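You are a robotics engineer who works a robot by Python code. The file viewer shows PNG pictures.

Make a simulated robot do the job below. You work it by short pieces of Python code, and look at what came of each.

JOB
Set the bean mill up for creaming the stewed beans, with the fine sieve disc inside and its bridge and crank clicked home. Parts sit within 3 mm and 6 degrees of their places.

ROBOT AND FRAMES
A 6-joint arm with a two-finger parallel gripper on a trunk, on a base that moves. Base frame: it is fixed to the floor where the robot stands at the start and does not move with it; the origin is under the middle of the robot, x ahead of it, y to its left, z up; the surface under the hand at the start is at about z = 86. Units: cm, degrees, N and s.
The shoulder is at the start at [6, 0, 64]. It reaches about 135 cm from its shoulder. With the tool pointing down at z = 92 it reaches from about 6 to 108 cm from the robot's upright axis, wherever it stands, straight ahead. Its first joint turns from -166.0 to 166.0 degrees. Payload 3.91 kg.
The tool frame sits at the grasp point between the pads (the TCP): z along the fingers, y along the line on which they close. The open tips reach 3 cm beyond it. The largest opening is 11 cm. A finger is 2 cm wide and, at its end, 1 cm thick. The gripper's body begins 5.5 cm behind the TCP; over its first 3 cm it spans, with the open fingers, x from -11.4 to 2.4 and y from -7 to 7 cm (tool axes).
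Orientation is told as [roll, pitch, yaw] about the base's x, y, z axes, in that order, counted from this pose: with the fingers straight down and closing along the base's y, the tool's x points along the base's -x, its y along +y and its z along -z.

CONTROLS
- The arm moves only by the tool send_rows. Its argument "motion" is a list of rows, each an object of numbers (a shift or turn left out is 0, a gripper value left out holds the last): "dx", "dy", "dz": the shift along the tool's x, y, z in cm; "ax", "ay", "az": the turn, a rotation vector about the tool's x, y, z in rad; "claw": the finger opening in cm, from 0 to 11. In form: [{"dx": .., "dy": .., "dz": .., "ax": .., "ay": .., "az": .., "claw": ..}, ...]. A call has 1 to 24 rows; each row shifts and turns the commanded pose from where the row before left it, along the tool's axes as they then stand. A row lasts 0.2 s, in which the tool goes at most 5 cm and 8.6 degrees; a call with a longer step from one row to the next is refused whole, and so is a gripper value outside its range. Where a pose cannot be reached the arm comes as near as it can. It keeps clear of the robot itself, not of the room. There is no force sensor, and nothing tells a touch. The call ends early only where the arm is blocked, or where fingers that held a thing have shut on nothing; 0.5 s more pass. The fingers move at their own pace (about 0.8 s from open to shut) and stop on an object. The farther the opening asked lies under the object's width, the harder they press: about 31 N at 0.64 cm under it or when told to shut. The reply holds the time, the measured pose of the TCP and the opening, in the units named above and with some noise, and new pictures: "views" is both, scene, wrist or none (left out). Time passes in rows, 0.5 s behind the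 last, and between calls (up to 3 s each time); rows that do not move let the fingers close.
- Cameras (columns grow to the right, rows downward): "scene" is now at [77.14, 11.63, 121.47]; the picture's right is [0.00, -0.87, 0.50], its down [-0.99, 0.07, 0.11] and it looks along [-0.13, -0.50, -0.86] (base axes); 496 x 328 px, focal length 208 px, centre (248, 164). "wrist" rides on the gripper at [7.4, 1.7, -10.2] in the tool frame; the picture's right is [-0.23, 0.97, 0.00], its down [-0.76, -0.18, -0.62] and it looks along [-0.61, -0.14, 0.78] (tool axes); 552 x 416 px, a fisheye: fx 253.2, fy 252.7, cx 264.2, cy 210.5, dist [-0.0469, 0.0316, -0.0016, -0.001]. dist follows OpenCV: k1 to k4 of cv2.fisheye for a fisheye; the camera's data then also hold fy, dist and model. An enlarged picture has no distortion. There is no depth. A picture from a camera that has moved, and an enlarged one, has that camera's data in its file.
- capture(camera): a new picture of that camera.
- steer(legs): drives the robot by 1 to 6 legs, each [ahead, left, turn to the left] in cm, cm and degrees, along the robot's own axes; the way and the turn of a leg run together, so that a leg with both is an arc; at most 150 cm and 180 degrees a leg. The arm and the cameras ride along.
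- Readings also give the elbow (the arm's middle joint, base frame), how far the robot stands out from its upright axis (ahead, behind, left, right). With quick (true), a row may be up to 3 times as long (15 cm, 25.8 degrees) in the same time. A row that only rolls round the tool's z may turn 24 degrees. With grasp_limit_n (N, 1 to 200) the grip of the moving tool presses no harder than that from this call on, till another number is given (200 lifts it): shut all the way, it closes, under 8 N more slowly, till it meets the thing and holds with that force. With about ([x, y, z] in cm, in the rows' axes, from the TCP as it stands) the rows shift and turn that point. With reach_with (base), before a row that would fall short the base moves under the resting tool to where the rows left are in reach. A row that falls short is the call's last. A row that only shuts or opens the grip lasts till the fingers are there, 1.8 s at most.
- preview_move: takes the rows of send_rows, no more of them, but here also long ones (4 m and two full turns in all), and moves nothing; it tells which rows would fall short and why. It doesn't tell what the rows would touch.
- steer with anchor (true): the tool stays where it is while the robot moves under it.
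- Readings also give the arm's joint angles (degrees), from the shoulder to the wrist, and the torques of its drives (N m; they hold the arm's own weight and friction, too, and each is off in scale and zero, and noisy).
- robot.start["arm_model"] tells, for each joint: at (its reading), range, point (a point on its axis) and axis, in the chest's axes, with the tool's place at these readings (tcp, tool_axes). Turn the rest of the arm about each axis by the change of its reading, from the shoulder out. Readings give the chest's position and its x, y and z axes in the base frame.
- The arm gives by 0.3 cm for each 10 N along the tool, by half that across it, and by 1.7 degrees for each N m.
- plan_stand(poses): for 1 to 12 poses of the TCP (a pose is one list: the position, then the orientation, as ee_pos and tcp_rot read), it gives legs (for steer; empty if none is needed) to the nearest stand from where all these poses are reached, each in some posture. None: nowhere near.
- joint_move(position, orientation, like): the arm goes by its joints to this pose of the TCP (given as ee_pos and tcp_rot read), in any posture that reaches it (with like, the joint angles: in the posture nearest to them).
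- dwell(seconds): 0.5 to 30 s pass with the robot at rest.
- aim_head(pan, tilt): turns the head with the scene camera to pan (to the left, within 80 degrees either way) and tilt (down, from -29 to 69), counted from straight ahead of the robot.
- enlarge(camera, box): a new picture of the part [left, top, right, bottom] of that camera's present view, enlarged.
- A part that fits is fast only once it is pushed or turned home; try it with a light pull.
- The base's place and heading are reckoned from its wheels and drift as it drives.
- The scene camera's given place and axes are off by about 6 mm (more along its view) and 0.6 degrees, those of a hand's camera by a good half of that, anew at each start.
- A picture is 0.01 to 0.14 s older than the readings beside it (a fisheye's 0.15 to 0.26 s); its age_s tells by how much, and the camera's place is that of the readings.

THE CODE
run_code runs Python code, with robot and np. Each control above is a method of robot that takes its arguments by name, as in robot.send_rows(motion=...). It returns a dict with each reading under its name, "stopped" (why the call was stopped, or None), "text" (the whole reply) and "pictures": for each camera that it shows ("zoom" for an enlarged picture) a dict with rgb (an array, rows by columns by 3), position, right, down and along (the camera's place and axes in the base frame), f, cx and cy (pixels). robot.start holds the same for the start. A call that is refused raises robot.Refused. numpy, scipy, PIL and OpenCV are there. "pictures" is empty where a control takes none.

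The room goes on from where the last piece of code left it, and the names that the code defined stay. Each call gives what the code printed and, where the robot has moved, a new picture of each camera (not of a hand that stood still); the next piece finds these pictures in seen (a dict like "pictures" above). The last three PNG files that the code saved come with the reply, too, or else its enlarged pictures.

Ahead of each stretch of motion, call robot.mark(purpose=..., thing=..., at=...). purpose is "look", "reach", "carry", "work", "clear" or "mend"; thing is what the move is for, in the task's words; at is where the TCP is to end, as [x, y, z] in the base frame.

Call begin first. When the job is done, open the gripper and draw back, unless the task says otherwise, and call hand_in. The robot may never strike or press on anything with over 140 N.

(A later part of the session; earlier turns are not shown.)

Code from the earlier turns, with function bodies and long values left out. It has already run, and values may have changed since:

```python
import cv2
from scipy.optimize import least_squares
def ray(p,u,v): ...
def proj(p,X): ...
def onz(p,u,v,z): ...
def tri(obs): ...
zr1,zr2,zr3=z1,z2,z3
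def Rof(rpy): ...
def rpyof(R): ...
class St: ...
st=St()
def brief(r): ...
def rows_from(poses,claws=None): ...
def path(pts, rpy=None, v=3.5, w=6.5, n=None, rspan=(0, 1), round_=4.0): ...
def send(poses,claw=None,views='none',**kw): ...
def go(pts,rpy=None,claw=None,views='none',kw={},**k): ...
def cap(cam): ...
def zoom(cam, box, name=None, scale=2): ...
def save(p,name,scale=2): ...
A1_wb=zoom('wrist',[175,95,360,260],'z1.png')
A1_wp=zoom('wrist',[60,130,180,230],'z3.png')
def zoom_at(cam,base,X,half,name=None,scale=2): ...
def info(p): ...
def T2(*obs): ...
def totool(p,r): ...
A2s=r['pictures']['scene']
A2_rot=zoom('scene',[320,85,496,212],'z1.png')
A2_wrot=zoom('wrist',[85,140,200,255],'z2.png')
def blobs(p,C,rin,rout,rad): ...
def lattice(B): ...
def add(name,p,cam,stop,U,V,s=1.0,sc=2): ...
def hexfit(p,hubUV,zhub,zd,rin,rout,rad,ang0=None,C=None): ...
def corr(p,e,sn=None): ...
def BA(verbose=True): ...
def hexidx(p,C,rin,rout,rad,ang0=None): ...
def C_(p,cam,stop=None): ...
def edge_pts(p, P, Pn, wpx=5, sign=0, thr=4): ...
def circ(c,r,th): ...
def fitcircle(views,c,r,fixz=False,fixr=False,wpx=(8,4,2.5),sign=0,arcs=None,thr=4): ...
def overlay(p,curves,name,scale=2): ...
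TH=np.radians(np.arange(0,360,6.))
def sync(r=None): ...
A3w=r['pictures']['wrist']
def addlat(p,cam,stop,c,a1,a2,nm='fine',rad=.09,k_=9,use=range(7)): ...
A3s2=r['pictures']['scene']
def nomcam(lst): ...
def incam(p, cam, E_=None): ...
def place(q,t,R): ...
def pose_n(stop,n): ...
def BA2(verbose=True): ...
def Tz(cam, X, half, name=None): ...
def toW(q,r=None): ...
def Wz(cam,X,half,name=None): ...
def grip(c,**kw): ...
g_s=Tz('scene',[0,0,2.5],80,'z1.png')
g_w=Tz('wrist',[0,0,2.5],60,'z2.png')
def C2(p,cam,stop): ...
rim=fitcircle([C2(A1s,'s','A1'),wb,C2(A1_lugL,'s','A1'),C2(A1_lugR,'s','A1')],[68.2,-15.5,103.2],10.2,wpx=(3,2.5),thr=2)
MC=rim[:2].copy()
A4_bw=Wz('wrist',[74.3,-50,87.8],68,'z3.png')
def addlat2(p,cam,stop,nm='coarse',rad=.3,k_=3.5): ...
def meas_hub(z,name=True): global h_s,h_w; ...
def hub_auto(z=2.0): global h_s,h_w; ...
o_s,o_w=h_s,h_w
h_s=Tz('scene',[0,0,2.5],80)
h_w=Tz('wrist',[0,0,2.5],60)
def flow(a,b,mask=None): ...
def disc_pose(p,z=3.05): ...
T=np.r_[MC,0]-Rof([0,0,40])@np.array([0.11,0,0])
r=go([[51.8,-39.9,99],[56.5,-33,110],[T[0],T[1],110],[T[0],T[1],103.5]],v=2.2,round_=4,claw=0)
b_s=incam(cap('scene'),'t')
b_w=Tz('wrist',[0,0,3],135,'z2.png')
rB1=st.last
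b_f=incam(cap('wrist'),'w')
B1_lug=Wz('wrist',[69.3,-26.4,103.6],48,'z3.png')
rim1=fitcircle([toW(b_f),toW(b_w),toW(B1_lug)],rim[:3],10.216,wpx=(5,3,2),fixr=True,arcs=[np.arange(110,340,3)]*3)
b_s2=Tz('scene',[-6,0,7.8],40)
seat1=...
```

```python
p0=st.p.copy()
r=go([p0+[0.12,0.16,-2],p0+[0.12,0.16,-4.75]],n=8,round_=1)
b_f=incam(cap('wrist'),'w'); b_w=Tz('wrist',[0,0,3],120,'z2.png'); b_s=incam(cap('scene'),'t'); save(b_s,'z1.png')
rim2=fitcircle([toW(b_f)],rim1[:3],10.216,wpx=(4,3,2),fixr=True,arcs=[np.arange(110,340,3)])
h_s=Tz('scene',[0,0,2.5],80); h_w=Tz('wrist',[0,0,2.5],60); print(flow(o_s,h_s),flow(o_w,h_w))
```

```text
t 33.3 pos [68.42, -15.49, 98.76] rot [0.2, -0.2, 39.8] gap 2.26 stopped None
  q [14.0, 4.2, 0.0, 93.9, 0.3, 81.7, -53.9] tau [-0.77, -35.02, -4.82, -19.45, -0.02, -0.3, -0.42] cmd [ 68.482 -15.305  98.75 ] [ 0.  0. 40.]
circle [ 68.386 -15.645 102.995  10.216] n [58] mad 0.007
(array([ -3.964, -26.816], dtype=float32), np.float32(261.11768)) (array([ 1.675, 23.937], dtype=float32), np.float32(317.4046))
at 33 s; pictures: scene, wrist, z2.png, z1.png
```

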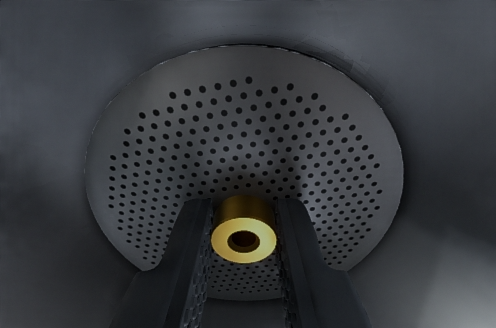

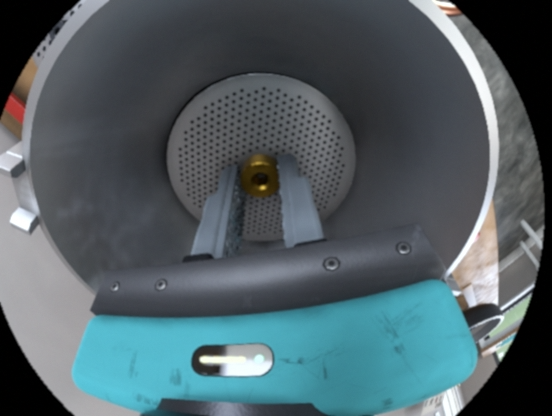

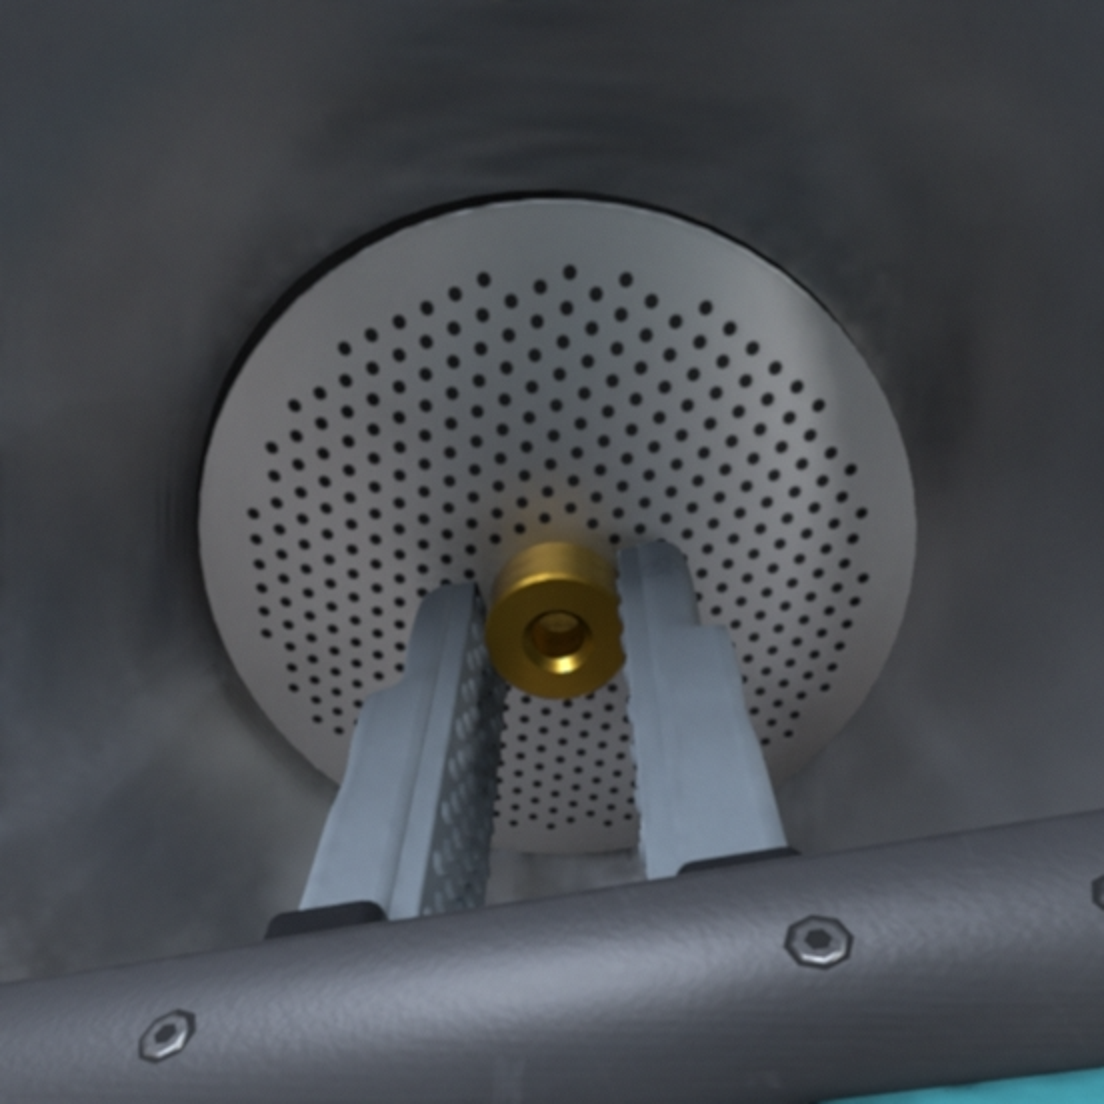

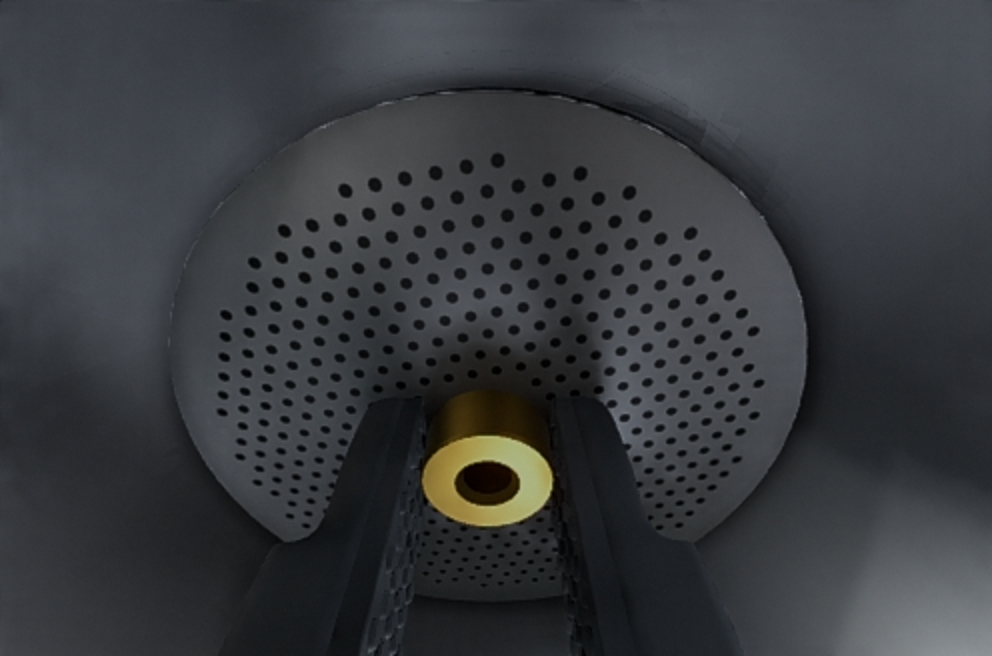

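```python
for p in (h_s,h_w): disc_pose(p)
r=go(st.p+[0.04,-0.11,-0.3],n=3)
b_f=incam(cap('wrist'),'w'); b_w=Tz('wrist',[0,0,3],120,'z2.png'); b_s=incam(cap('scene'),'t'); save(b_s,'z1.png')
rim2=fitcircle([toW(b_f)],rim1[:3],10.216,wpx=(4,3,2),fixr=True,arcs=[np.arange(110,340,3)])
h_s=Tz('scene',[0,0,2.5],80); h_w=Tz('wrist',[0,0,2.5],60)
for p in (h_s,h_w): disc_pose(p)
```

```text
disc origin [ 0.068 -0.002  3.108] normal [-0.01  -0.001  1.   ] 211
disc origin [-0.04  -0.012  3.112] normal [-0.011 -0.004  1.   ] 188
t 34.1 pos [68.26, -15.48, 98.65] rot [0.1, -0.2, 39.8] gap 2.26 stopped None
  q [14.0, 4.3, 0.0, 94.1, 0.2, 81.4, -54.0] tau [-0.41, -31.86, -4.95, -17.59, 0.18, -0.17, -0.56] cmd [ 68.522 -15.415  98.45 ] [ 0.  0. 40.]
circle [ 68.156 -15.558 103.199  10.216] n [57] mad 0.0067
disc origin [ 0.063 -0.     3.108] normal [0.003 0.001 1.   ] 211
disc origin [-0.039 -0.01   3.113] normal [ 0.002 -0.002  1.   ] 189
at 34 s; pictures: scene, wrist, z2.png, z1.png
```

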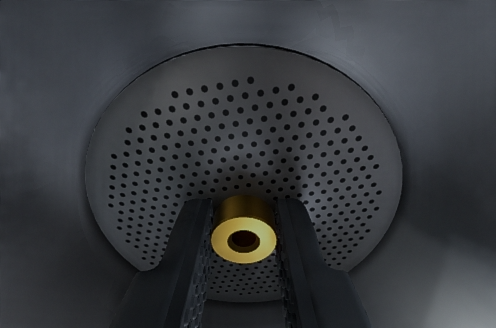

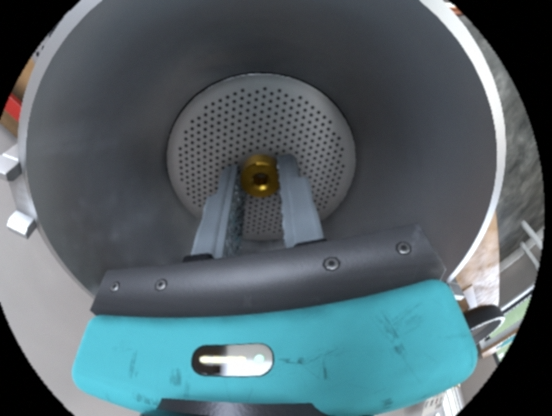

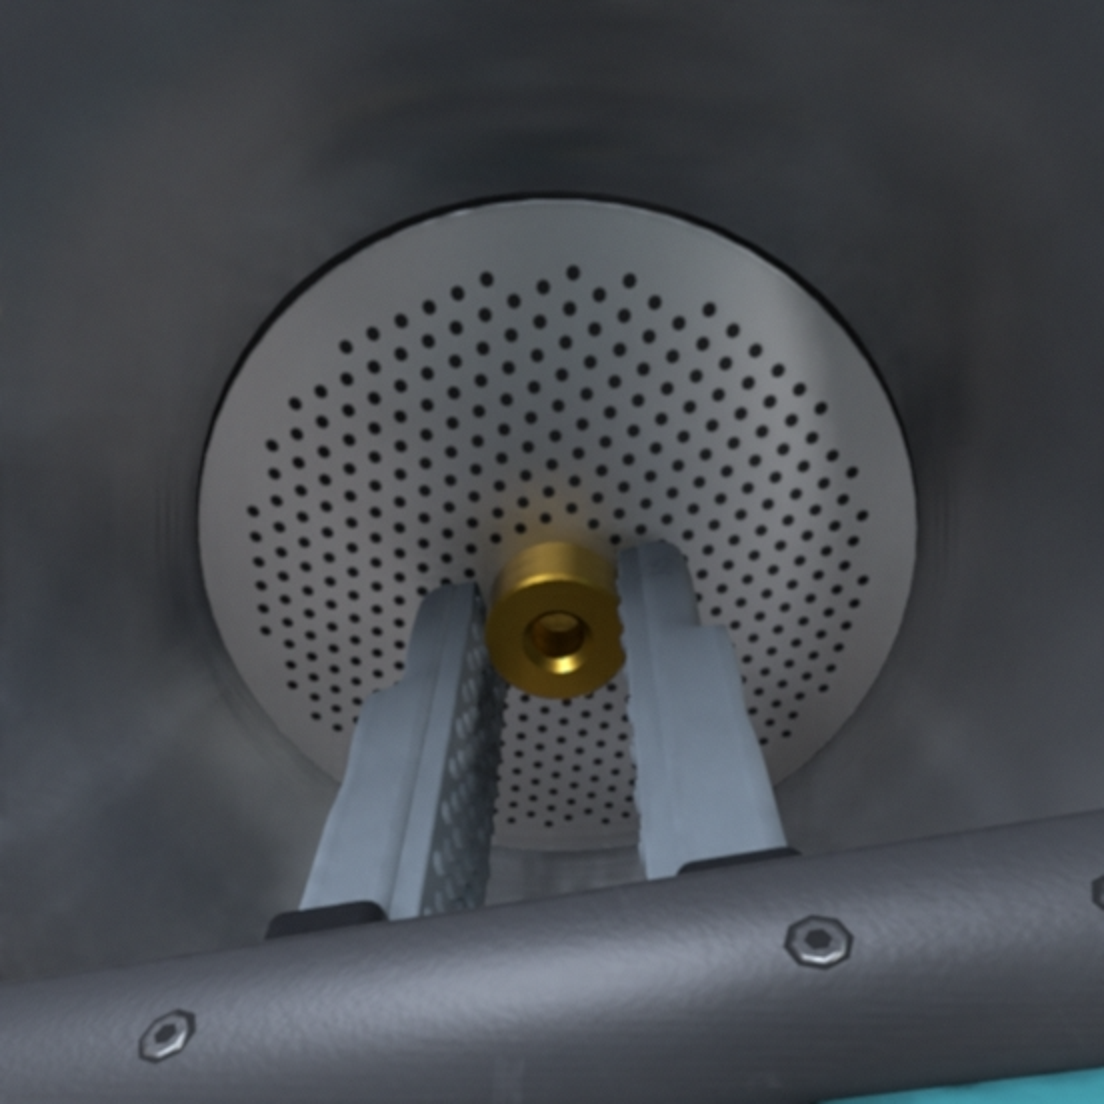

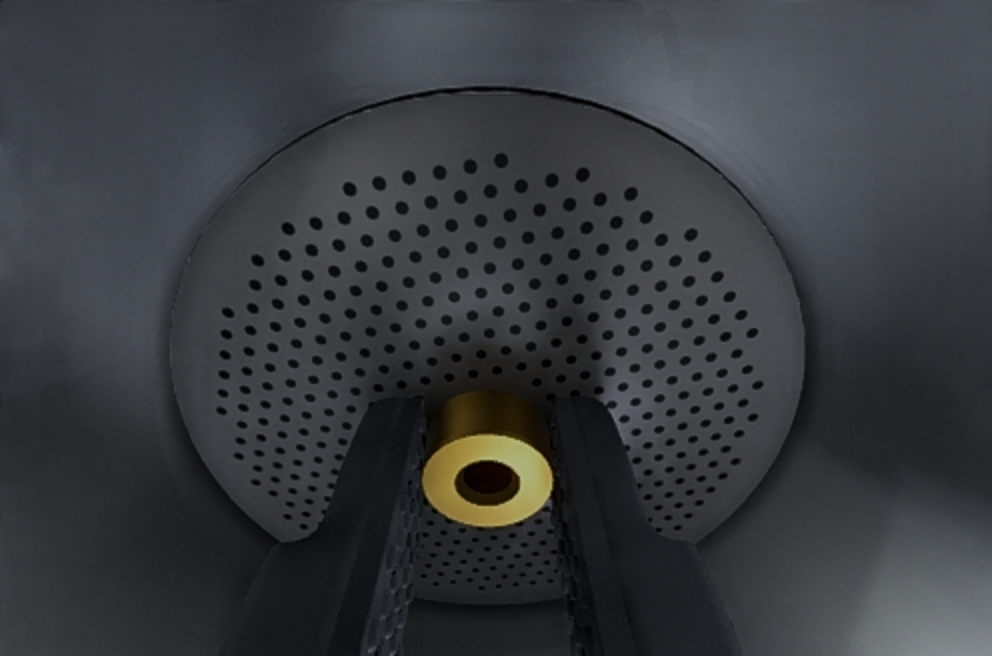

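```python
add('shafttop',A4_bw,'w','A4',270,338); add('brA',A4_bw,'w','A4',168,243); add('brB',A4_bw,'w','A4',140,312)
E,TP,PT=BA2()
for k in ('shafttop','brA','brB','bladeHi','bladeLo'): print(k,PT[k])
bw=C2(A4_bw,'w','A4')
zb=87.8
cs=np.array([onz(bw,u/2,v/2,zb) for u,v in [(168,243),(140,312),(1019,833),(1059,795)]]); print(cs,cs.mean(0))
d=(cs[2]+cs[3]-cs[0]-cs[1])/2; print('len',np.linalg.norm(d),'dir',np.degrees(np.arctan2(d[1],d[0])),'w',np.linalg.norm(cs[0]-cs[1]),np.linalg.norm(cs[2]-cs[3]))
print('hole',onz(bw,660/2,585/2,zb))
sq=np.array([onz(bw,u/2,v/2,PT['shafttop'][2]) for u,v in [(248,302),(232,339),(292,374),(308,338)]]); print(sq,[ (round(np.degrees(np.arctan2(*(sq[(i+1)%4]-sq[i])[1::-1])),1),round(np.linalg.norm(sq[(i+1)%4]-sq[i]),2)) for i in range(4)])
# room corner (vertical edge) from several views
L=[(zr1,300,190),(zr1,495,212),(C2(A1_wp,'w','A1'),32,136),(C2(A2s,'s','A2'),400,245),(C2(A2s,'s','A2'),495,308),(C2(A3s2,'t','A4'),396,192),(C2(A3s2,'t','A4'),495,289)]
A=[];b=[]
for p,u,v in L:
    o,d=ray(p,u,v); n=np.array([-d[1],d[0]]); n/=np.linalg.norm(n); A.append(n); b.append(n@o[:2]); print(o[:2],np.degrees(np.arctan2(d[1],d[0])))
cor=np.linalg.lstsq(np.array(A),np.array(b),rcond=None)[0]; print('corner',cor,np.array(A)@cor-b)
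e1=onz(bw,0,330/2,86.0); e2=onz(bw,1090/2,945/2,86.0); e3=onz(C2(A1_wb,'w','A1'),1010/2,901/2,86.0)
t=(e3-e1)[:2]; t/=np.linalg.norm(t); nW=np.array([t[1],-t[0]]); print('edge',e1,e2,e3,np.degrees(np.arctan2(nW[1],nW[0])),nW@e1[:2],nW@e2[:2],'wall',nW@cor,'bridge',nW@cs.mean(0)[:2],'rotor',nW@PT['shafttop'][:2])
w=incam(A3w,'w')
for uv in [(72,378),(478,362),(91,312),(453,262),(107,268),(434,218)]:
    o,d=ray(w,*uv); print(uv,[o+d*(x-o[0])/d[0] for x in (2.4,1.5,0)])
```

```text
fing 5.94 w [ 0.218 -2.417]
  fing 4.16 w [-0.105  1.869]
cost 31.090583709673652 n 204
{'w': array([ 0.193,  0.041, -0.429,  0.043,  0.048, -0.104]), 's': array([ 0.203,  0.147,  0.289,  0.728, -0.102,  0.098]), 't': array([0.106, 0.06 , 0.349, 0.753, 0.092, 0.247])} 
sd [0.041 0.042 0.05  0.1   0.102 0.061 0.033 0.034 0.055 0.106 0.089 0.082
 0.033 0.032 0.048 0.109 0.097 0.096] 
F [-0.029  0.086  0.005] G [ 0.001 -0.003  0.   ]
  A0 [-0.014  0.02   0.014  0.031  0.03  -0.011]
  A1 [ 0.007  0.041 -0.042  0.039  0.09  -0.006]
  A2 [ 0.018  0.118 -0.008  0.078 -0.15  -0.025]
  A3 [ 0.033 -0.085  0.018  0.053  0.106  0.002]
  A4 [-0.045 -0.092  0.016  0.024 -0.066 -0.039]
shafttop [ 63.267 -53.924  97.41 ]
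brA [ 69.658 -61.794  87.75 ]
brB [ 71.776 -62.447  87.869]
bladeHi [ 57.75  -54.931  90.248]
bladeLo [ 61.611 -59.265  87.475]
[[ 69.623 -61.787  87.8  ]
 [ 71.865 -62.493  87.8  ]
 [ 79.525 -38.793  87.8  ]
 [ 77.329 -38.16   87.8  ]] [ 74.586 -50.309  87.8  ]
len 24.879156012865153 dir 72.01284349547409 w 2.3498650736827953 2.285070721371047
hole [ 74.585 -50.333  87.8  ]
[[ 62.731 -54.231  97.41 ]
 [ 63.583 -54.488  97.41 ]
 [ 63.845 -53.609  97.41 ]
 [ 62.994 -53.363  97.41 ]] [(np.float64(-16.8), np.float64(0.89)), (np.float64(73.4), np.float64(0.92)), (np.float64(163.9), np.float64(0.89)), (np.float64(-106.9), np.float64(0.91))]
[76.72  7.81] -99.05613224378496
[76.72  7.81] -99.54706796247521
[ 49.338 -11.029] -86.21362117364727
[ 54.302 -39.815] -87.15694226994755
[ 54.302 -39.815] -85.75539367945073
[ 57.638 -34.271] -89.89550949695938
[ 57.638 -34.271] -90.42135056421854
corner [  57.587 -108.448] [-0.595  0.414  1.798 -0.123 -1.804 -0.186  0.494]
edge [ 75.565 -66.969  86.   ] [ 85.959 -34.702  86.   ] [97.055  1.159 86.   ] -17.507390349944703 92.21065220557207 92.41607799297084 wall 87.54397767449633 bridge 86.26486864112064 rotor 76.55864003832293
(72, 378) [array([  2.4  ,  -5.028, -10.011]), array([ 1.5  , -6.233, -9.927]), array([ 0.   , -8.242, -9.787])]
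(478, 362) [array([  2.4  ,   5.241, -10.031]), array([ 1.5  ,  5.808, -9.951]), array([ 0.   ,  6.753, -9.818])]
(91, 312) [array([ 2.4  , -5.25 , -7.564]), array([ 1.5  , -6.494, -7.058]), array([ 0.   , -8.566, -6.215])]
(453, 262) [array([ 2.4  ,  5.788, -7.347]), array([ 1.5  ,  6.449, -6.803]), array([ 0.   ,  7.552, -5.898])]
(107, 268) [array([ 2.4  , -5.446, -5.549]), array([ 1.5  , -6.724, -4.695]), array([ 0.   , -8.853, -3.272])]
(434, 218) [array([ 2.4  ,  6.055, -5.631]), array([ 1.5  ,  6.763, -4.791]), array([ 0.   ,  7.942, -3.392])]
at 34 s; pictures: none, as the robot has not moved
```

```python
robot.mark(purpose='clear', thing='fine sieve disc', at=[68.4,-15.45,109])
r=send([(st.p+[-.08,0,0.1],st.R)]*2,claw=4.2)
h_s=Tz('scene',[0,0,2.5],80,'z1.png'); h_w=Tz('wrist',[0,0,2.5],60,'z2.png')
b_f=incam(cap('wrist'),'w')
rim2=fitcircle([toW(b_f)],rim1[:3],10.216,wpx=(4,3,2),fixr=True,arcs=[np.arange(110,340,3)])
for p in (h_s,h_w): disc_pose(p)
wr=C2(A2_wrot,'w','A2'); sr=C2(A2_rot,'s','A2'); RC=PT['shafttop'][:2]
def zon(p,u,v,xy):
    o,d=ray(p,u/2,v/2); s=((xy-o[:2])@d[:2])/(d[:2]@d[:2]); X=o+s*d; return round(X[2],2),round(np.linalg.norm(X[:2]-xy),2)
print('shoulder',zon(wr,620,772,RC),zon(wr,576,755,RC),zon(wr,665,790,RC),'collar top',zon(wr,748,568,RC),zon(wr,684,545,RC),zon(wr,812,598,RC))
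```

```text
t 34.6 pos [68.24, -15.53, 98.6] rot [0.1, -0.2, 39.8] gap 4.15 stopped None
  q [14.1, 4.3, 0.0, 94.1, 0.2, 81.4, -54.1] tau [-0.63, -34.94, -4.94, -18.25, -0.15, -0.21, -0.67] cmd [ 68.442 -15.415  98.55 ] [ 0.  0. 40.]
circle [ 68.137 -15.619 103.198  10.216] n [57] mad 0.0081
disc origin [ 0.    -0.002  3.046] normal [ 0.002 -0.003  1.   ] 223
disc origin [-0.011 -0.002  3.065] normal [ 0.002 -0.002  1.   ] 217
shoulder (np.float64(95.97), np.float64(0.01)) (np.float64(96.06), np.float64(0.68)) (np.float64(95.93), np.float64(0.71)) collar top (np.float64(90.26), np.float64(0.02)) (np.float64(90.59), np.float64(1.14)) (np.float64(90.22), np.float64(1.21))
at 35 s; pictures: scene, wrist, z1.png, z2.png
```

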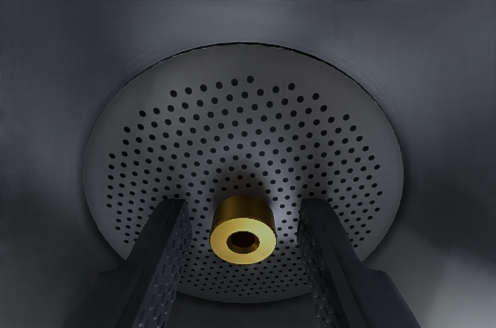

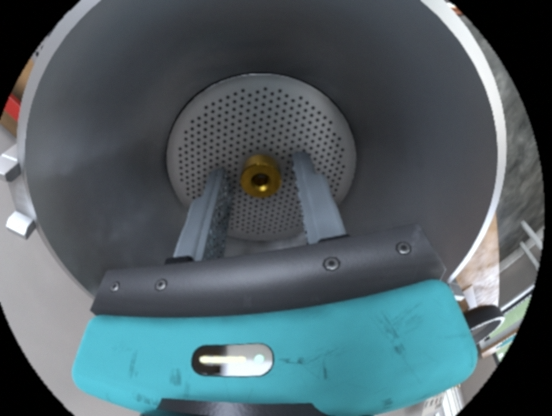

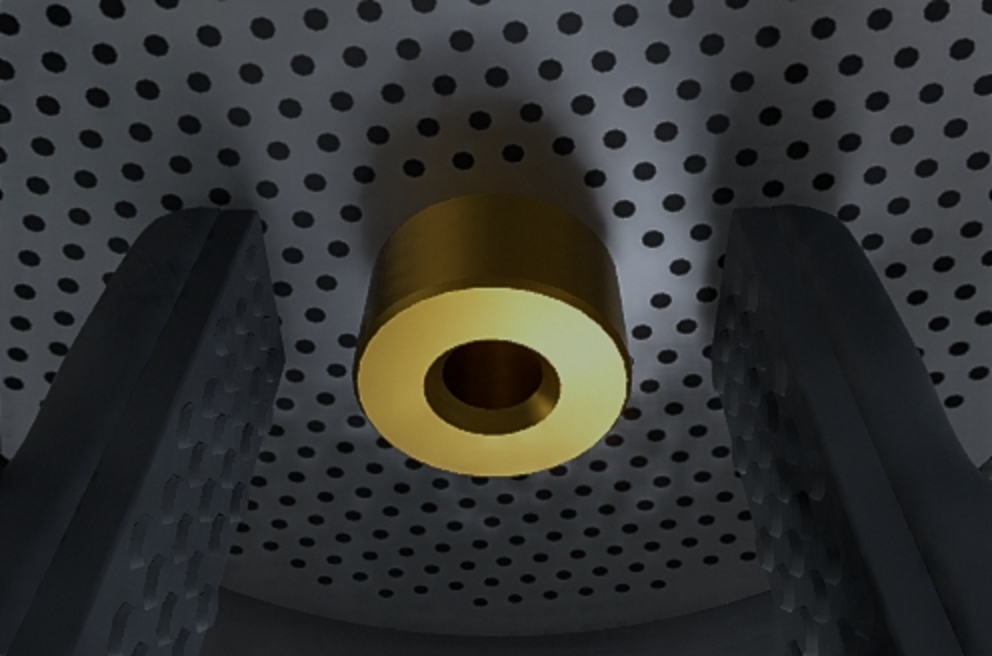

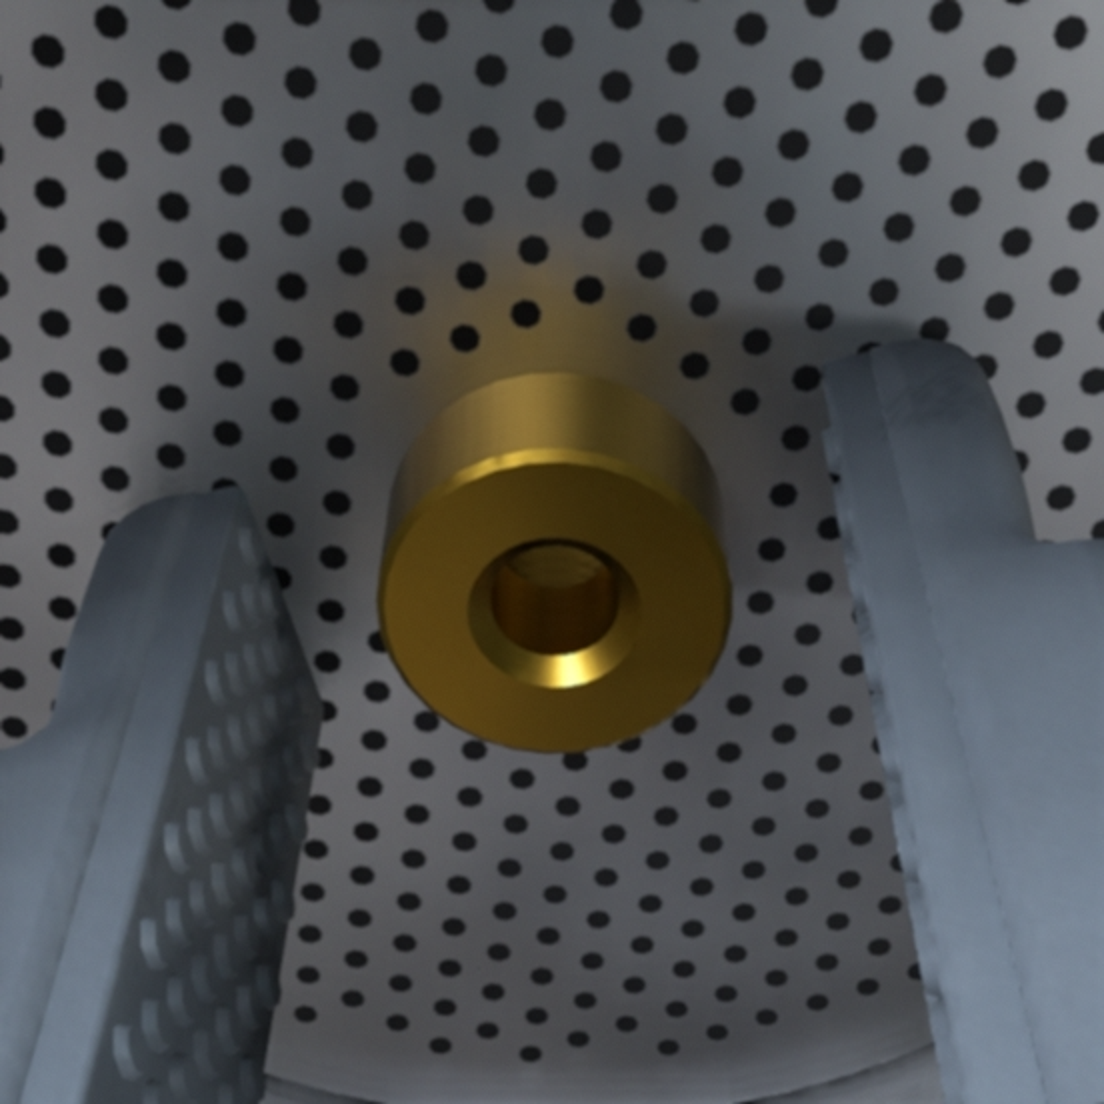

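```python
hubT=tri([(h_s,492/2,389/2),(h_w,555/2,615/2)])[0]; HUBcmd=st.p+st.R@hubT; print(hubT,HUBcmd)
robot.mark(purpose='reach', thing='rotor (blade and shaft) of the mill', at=[63.3,-53.9,95.2])
r=go([[68.4,-15.45,111],[63.4,-53.8,105],[63.4,-53.8,95.2]],v=3.6,round_=5)
r_s=Tz('scene',[0,0,2],125,'z1.png'); r_w=Tz('wrist',[0,0,2],90,'z2.png')
```

```text
[0.105 0.021 1.894] [ 68.348 -15.466  96.656]
t 38.9 pos [63.22, -54.2, 95.23] rot [-0.1, 0.1, 39.9] gap 4.15 stopped None
  q [43.4, 18.6, 0.0, 78.9, 0.0, 82.1, -83.3] tau [-0.5, -48.75, -4.47, -17.81, -0.11, -0.26, -0.58] cmd [ 63.4 -53.8  95.2] [ 0.  0. 40.]
at 39 s; pictures: scene, wrist, z1.png, z2.png
```

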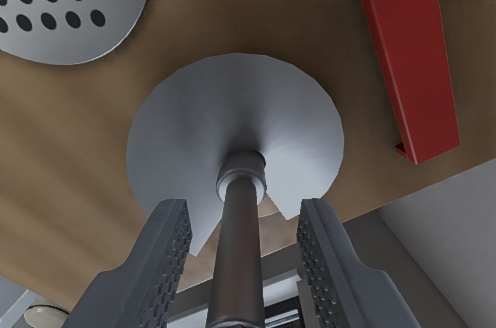

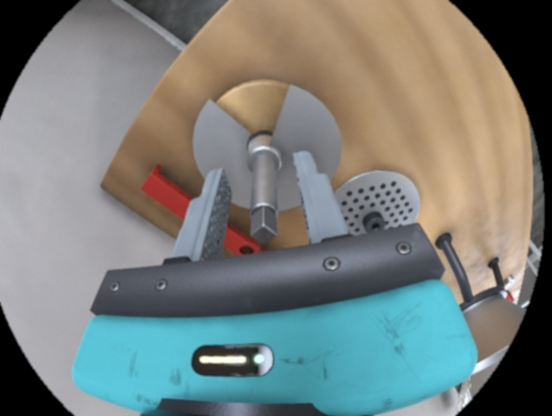

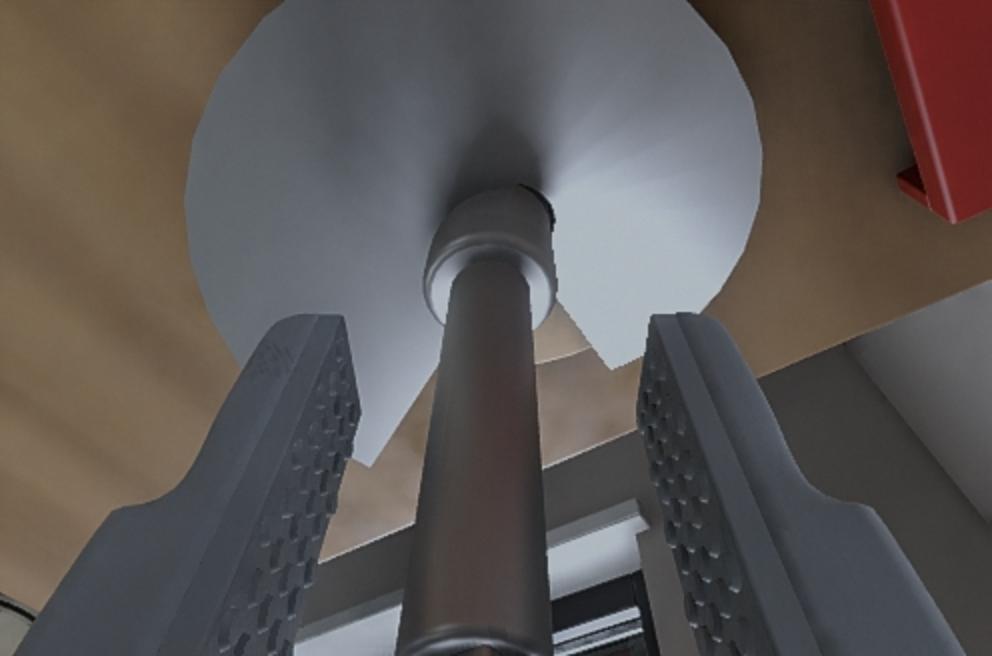

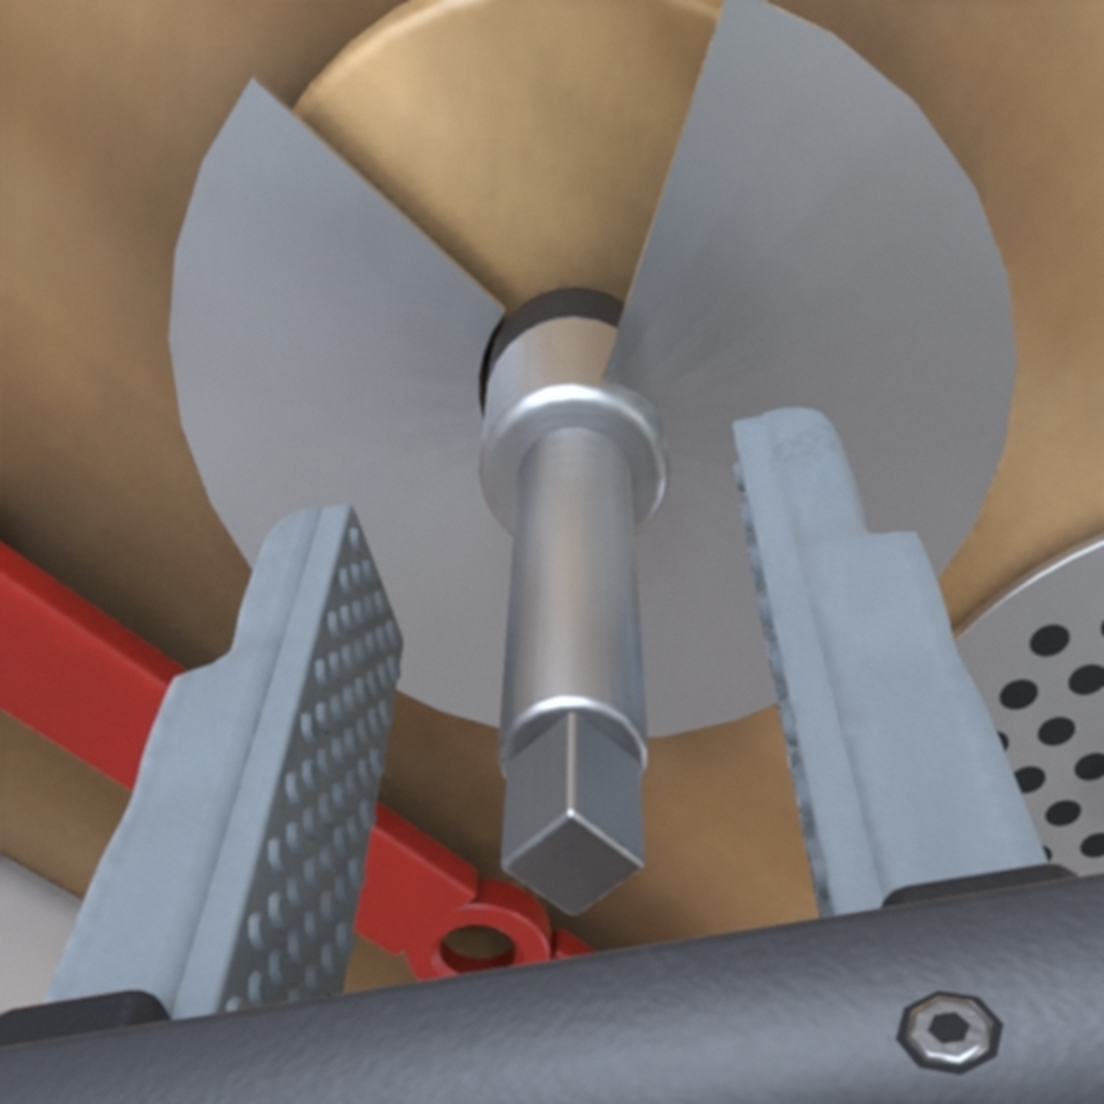

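```python
rR0=st.last
r_s1=Tz('scene',[0,0,5.5],45,'z1.png'); r_w1=Tz('wrist',[0,0,6],32,'z2.png'); r_w2=Tz('wrist',[0,0,-1.7],32,'z3.png'); r_w3=Tz('wrist',[0,0,6.5],85); r_s2=Tz('scene',[0,0,0.5],45)
R0_br=Wz('scene',[71.2,-60.5,87.5],55); R0_brw=Wz('wrist',[72,-58,87.5],60)
```

```text
at 39 s; pictures: z1.png, z2.png, z3.png
```

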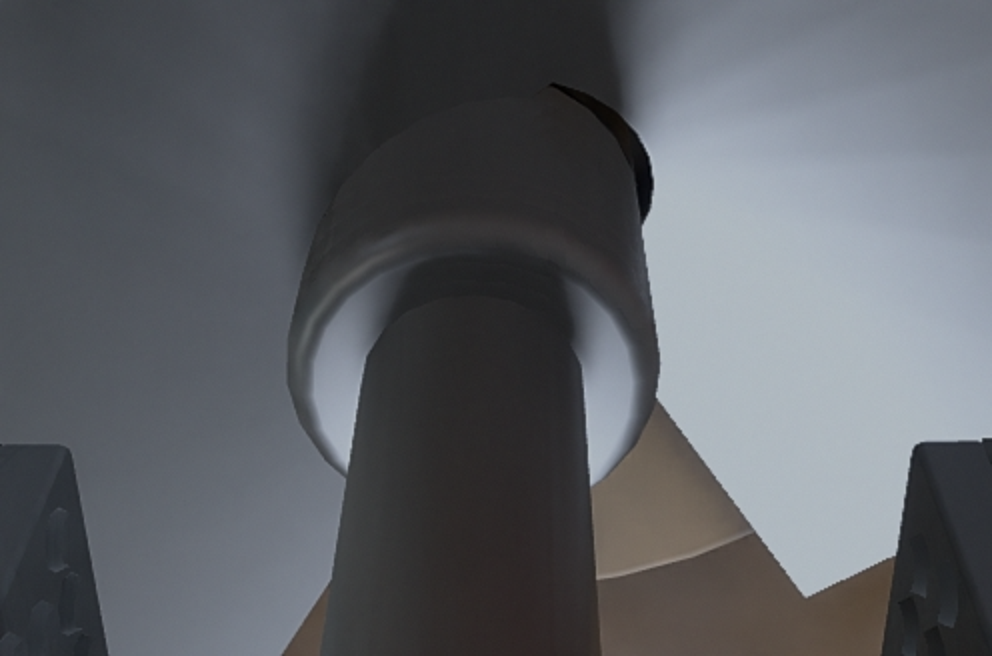

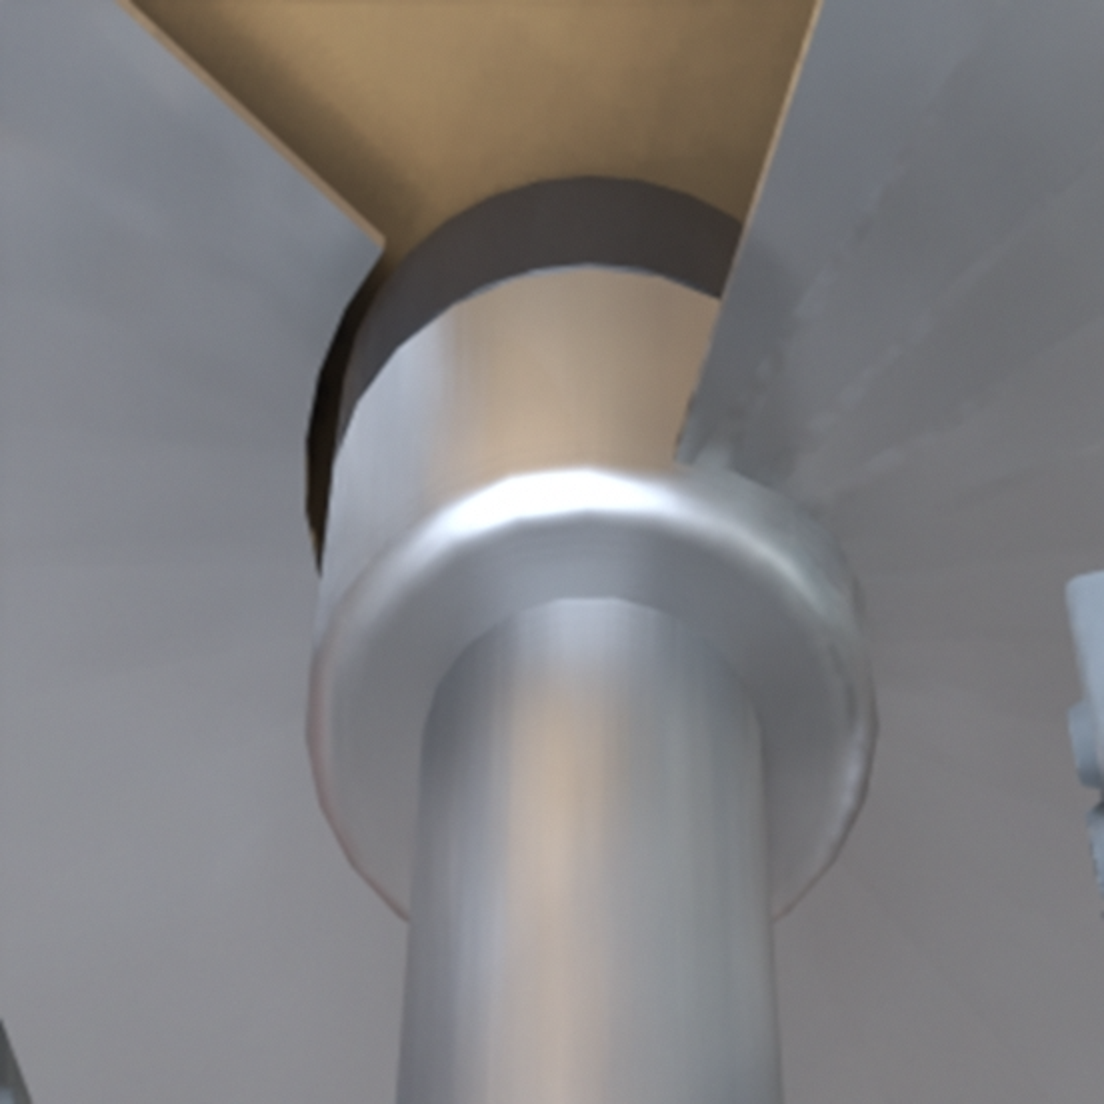

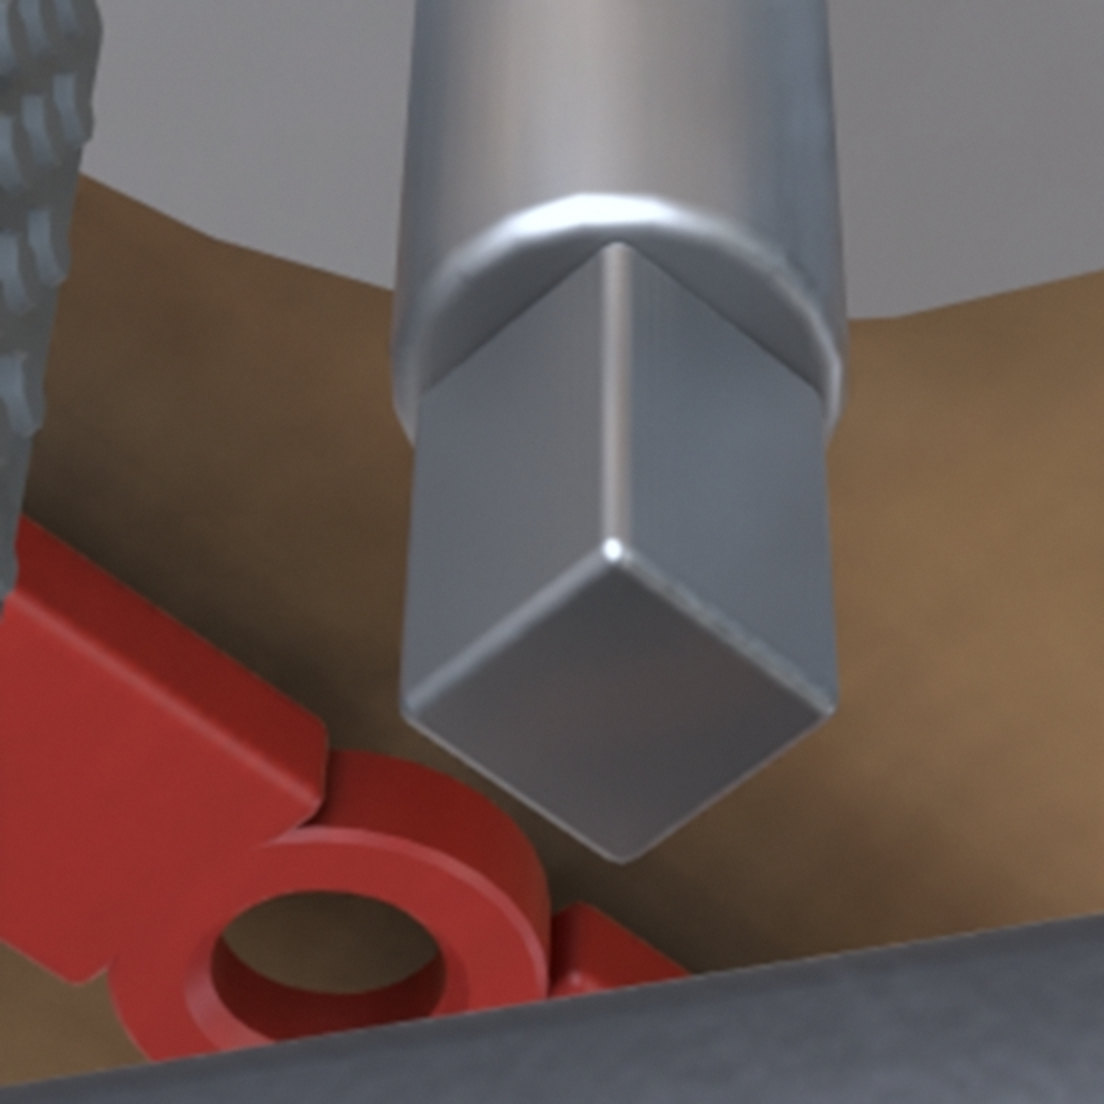

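```python
def fitpts(obs,x0,fix=()):
    x0=np.array(x0,float); free=[i for i in range(4) if i not in fix]
    def f(y):
        x=x0.copy(); x[free]=y
        return [np.linalg.norm(onz(p,u/2,v/2,x[2])[:2]-x[:2])-x[3] for p,L in obs for u,v in L]
    s=least_squares(f,x0[free]); x=x0.copy(); x[free]=s.x; print('fit',x,'rms',s.fun.std().round(3)); return x
cT=fitpts([(r_w1,[(590,597),(500,622),(440,682),(690,622),(752,695)]),(r_s1,[(475,296),(400,318),(368,355),(540,312),(580,360)])],[0,0,4.8,.7])
cB=fitpts([(r_w1,[(590,265),(520,273),(455,304),(400,347),(358,404),(720,299),(660,272)])],[cT[0],cT[1],7,1.2],fix=(0,))
print('peg base',fitpts([(r_w1,[(590,175),(490,198),(420,243),(680,191),(742,223)])],[cT[0],cT[1],7,1.2],fix=(0,)))
print('top',zon(r_w2,619,717,cT[:2]))
print('blade',tri([(r_s,370/2,467/2),(r_w,725/2,-15/2)]),tri([(r_s,612/2,370/2),(r_w,253/2,79/2)]))
```

```text
fit [-0.14   0.151  4.602  0.707] rms 0.005
fit [-0.14   0.145  6.928  1.177] rms 0.006
fit [-0.14   0.154  7.984  1.186] rms 0.002
peg base [-0.14   0.154  7.984  1.186]
top (np.float64(-2.29), np.float64(0.01))
blade (array([4.765, 2.891, 4.938]), [0.03, 0.03]) (array([ 4.561, -2.88 ,  7.717]), [0.01, 0.01])
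at 39 s; pictures: none, as the robot has not moved
```

```python
tg=st.p+st.R@np.array([-.14,.15,0])
r=send([(tg,st.R)]*2+[(tg,st.R)]*3,claw=[2.4,2.4,0,0,0])
q_s1=Tz('scene',[0,0,5.5],45); q_w1=Tz('wrist',[0,0,6],32); q_w2=Tz('wrist',[0,0,-1.7],32)
robot.mark(purpose='carry', thing='rotor (blade and shaft) of the mill', at=[68.35,-15.47,103.6])
if 1.1<r['finger_gap']<1.6:
    r=go([st.p+[0,0,9],[65.3,-38,114.8],[68.35,-15.47,114.8],[68.35,-15.47,107.6]],v=2.4,round_=4,claw=0)
    c_s1=Tz('scene',[0,0,5.5],45,'z1.png'); c_w1=Tz('wrist',[0,0,7.5],36,'z2.png'); c_w2=Tz('wrist',[0,0,-1.7],32,'z3.png'); c_w3=Tz('wrist',[0,0,6.5],85)
```

```text
t 40.8 pos [63.32, -53.74, 95.16] rot [0.0, 0.1, 39.9] gap 1.35 stopped None
  q [43.2, 18.6, 0.0, 79.0, -0.1, 82.2, -83.1] tau [-0.98, -51.04, -5.02, -18.41, 0.01, -0.2, -0.6] cmd [ 63.411 -53.595  95.2  ] [ 0.  0. 40.]
t 47.3 pos [68.04, -15.61, 107.71] rot [0.0, 0.1, 39.9] gap 1.35 stopped None
  q [14.1, 4.3, 0.0, 84.7, -0.1, 91.0, -54.1] tau [-1.24, -34.71, -4.9, -18.49, -0.08, -0.35, -0.51] cmd [ 68.35 -15.47 107.6 ] [ 0.  0. 40.]
at 47 s; pictures: scene, wrist, z1.png, z2.png, z3.png
```

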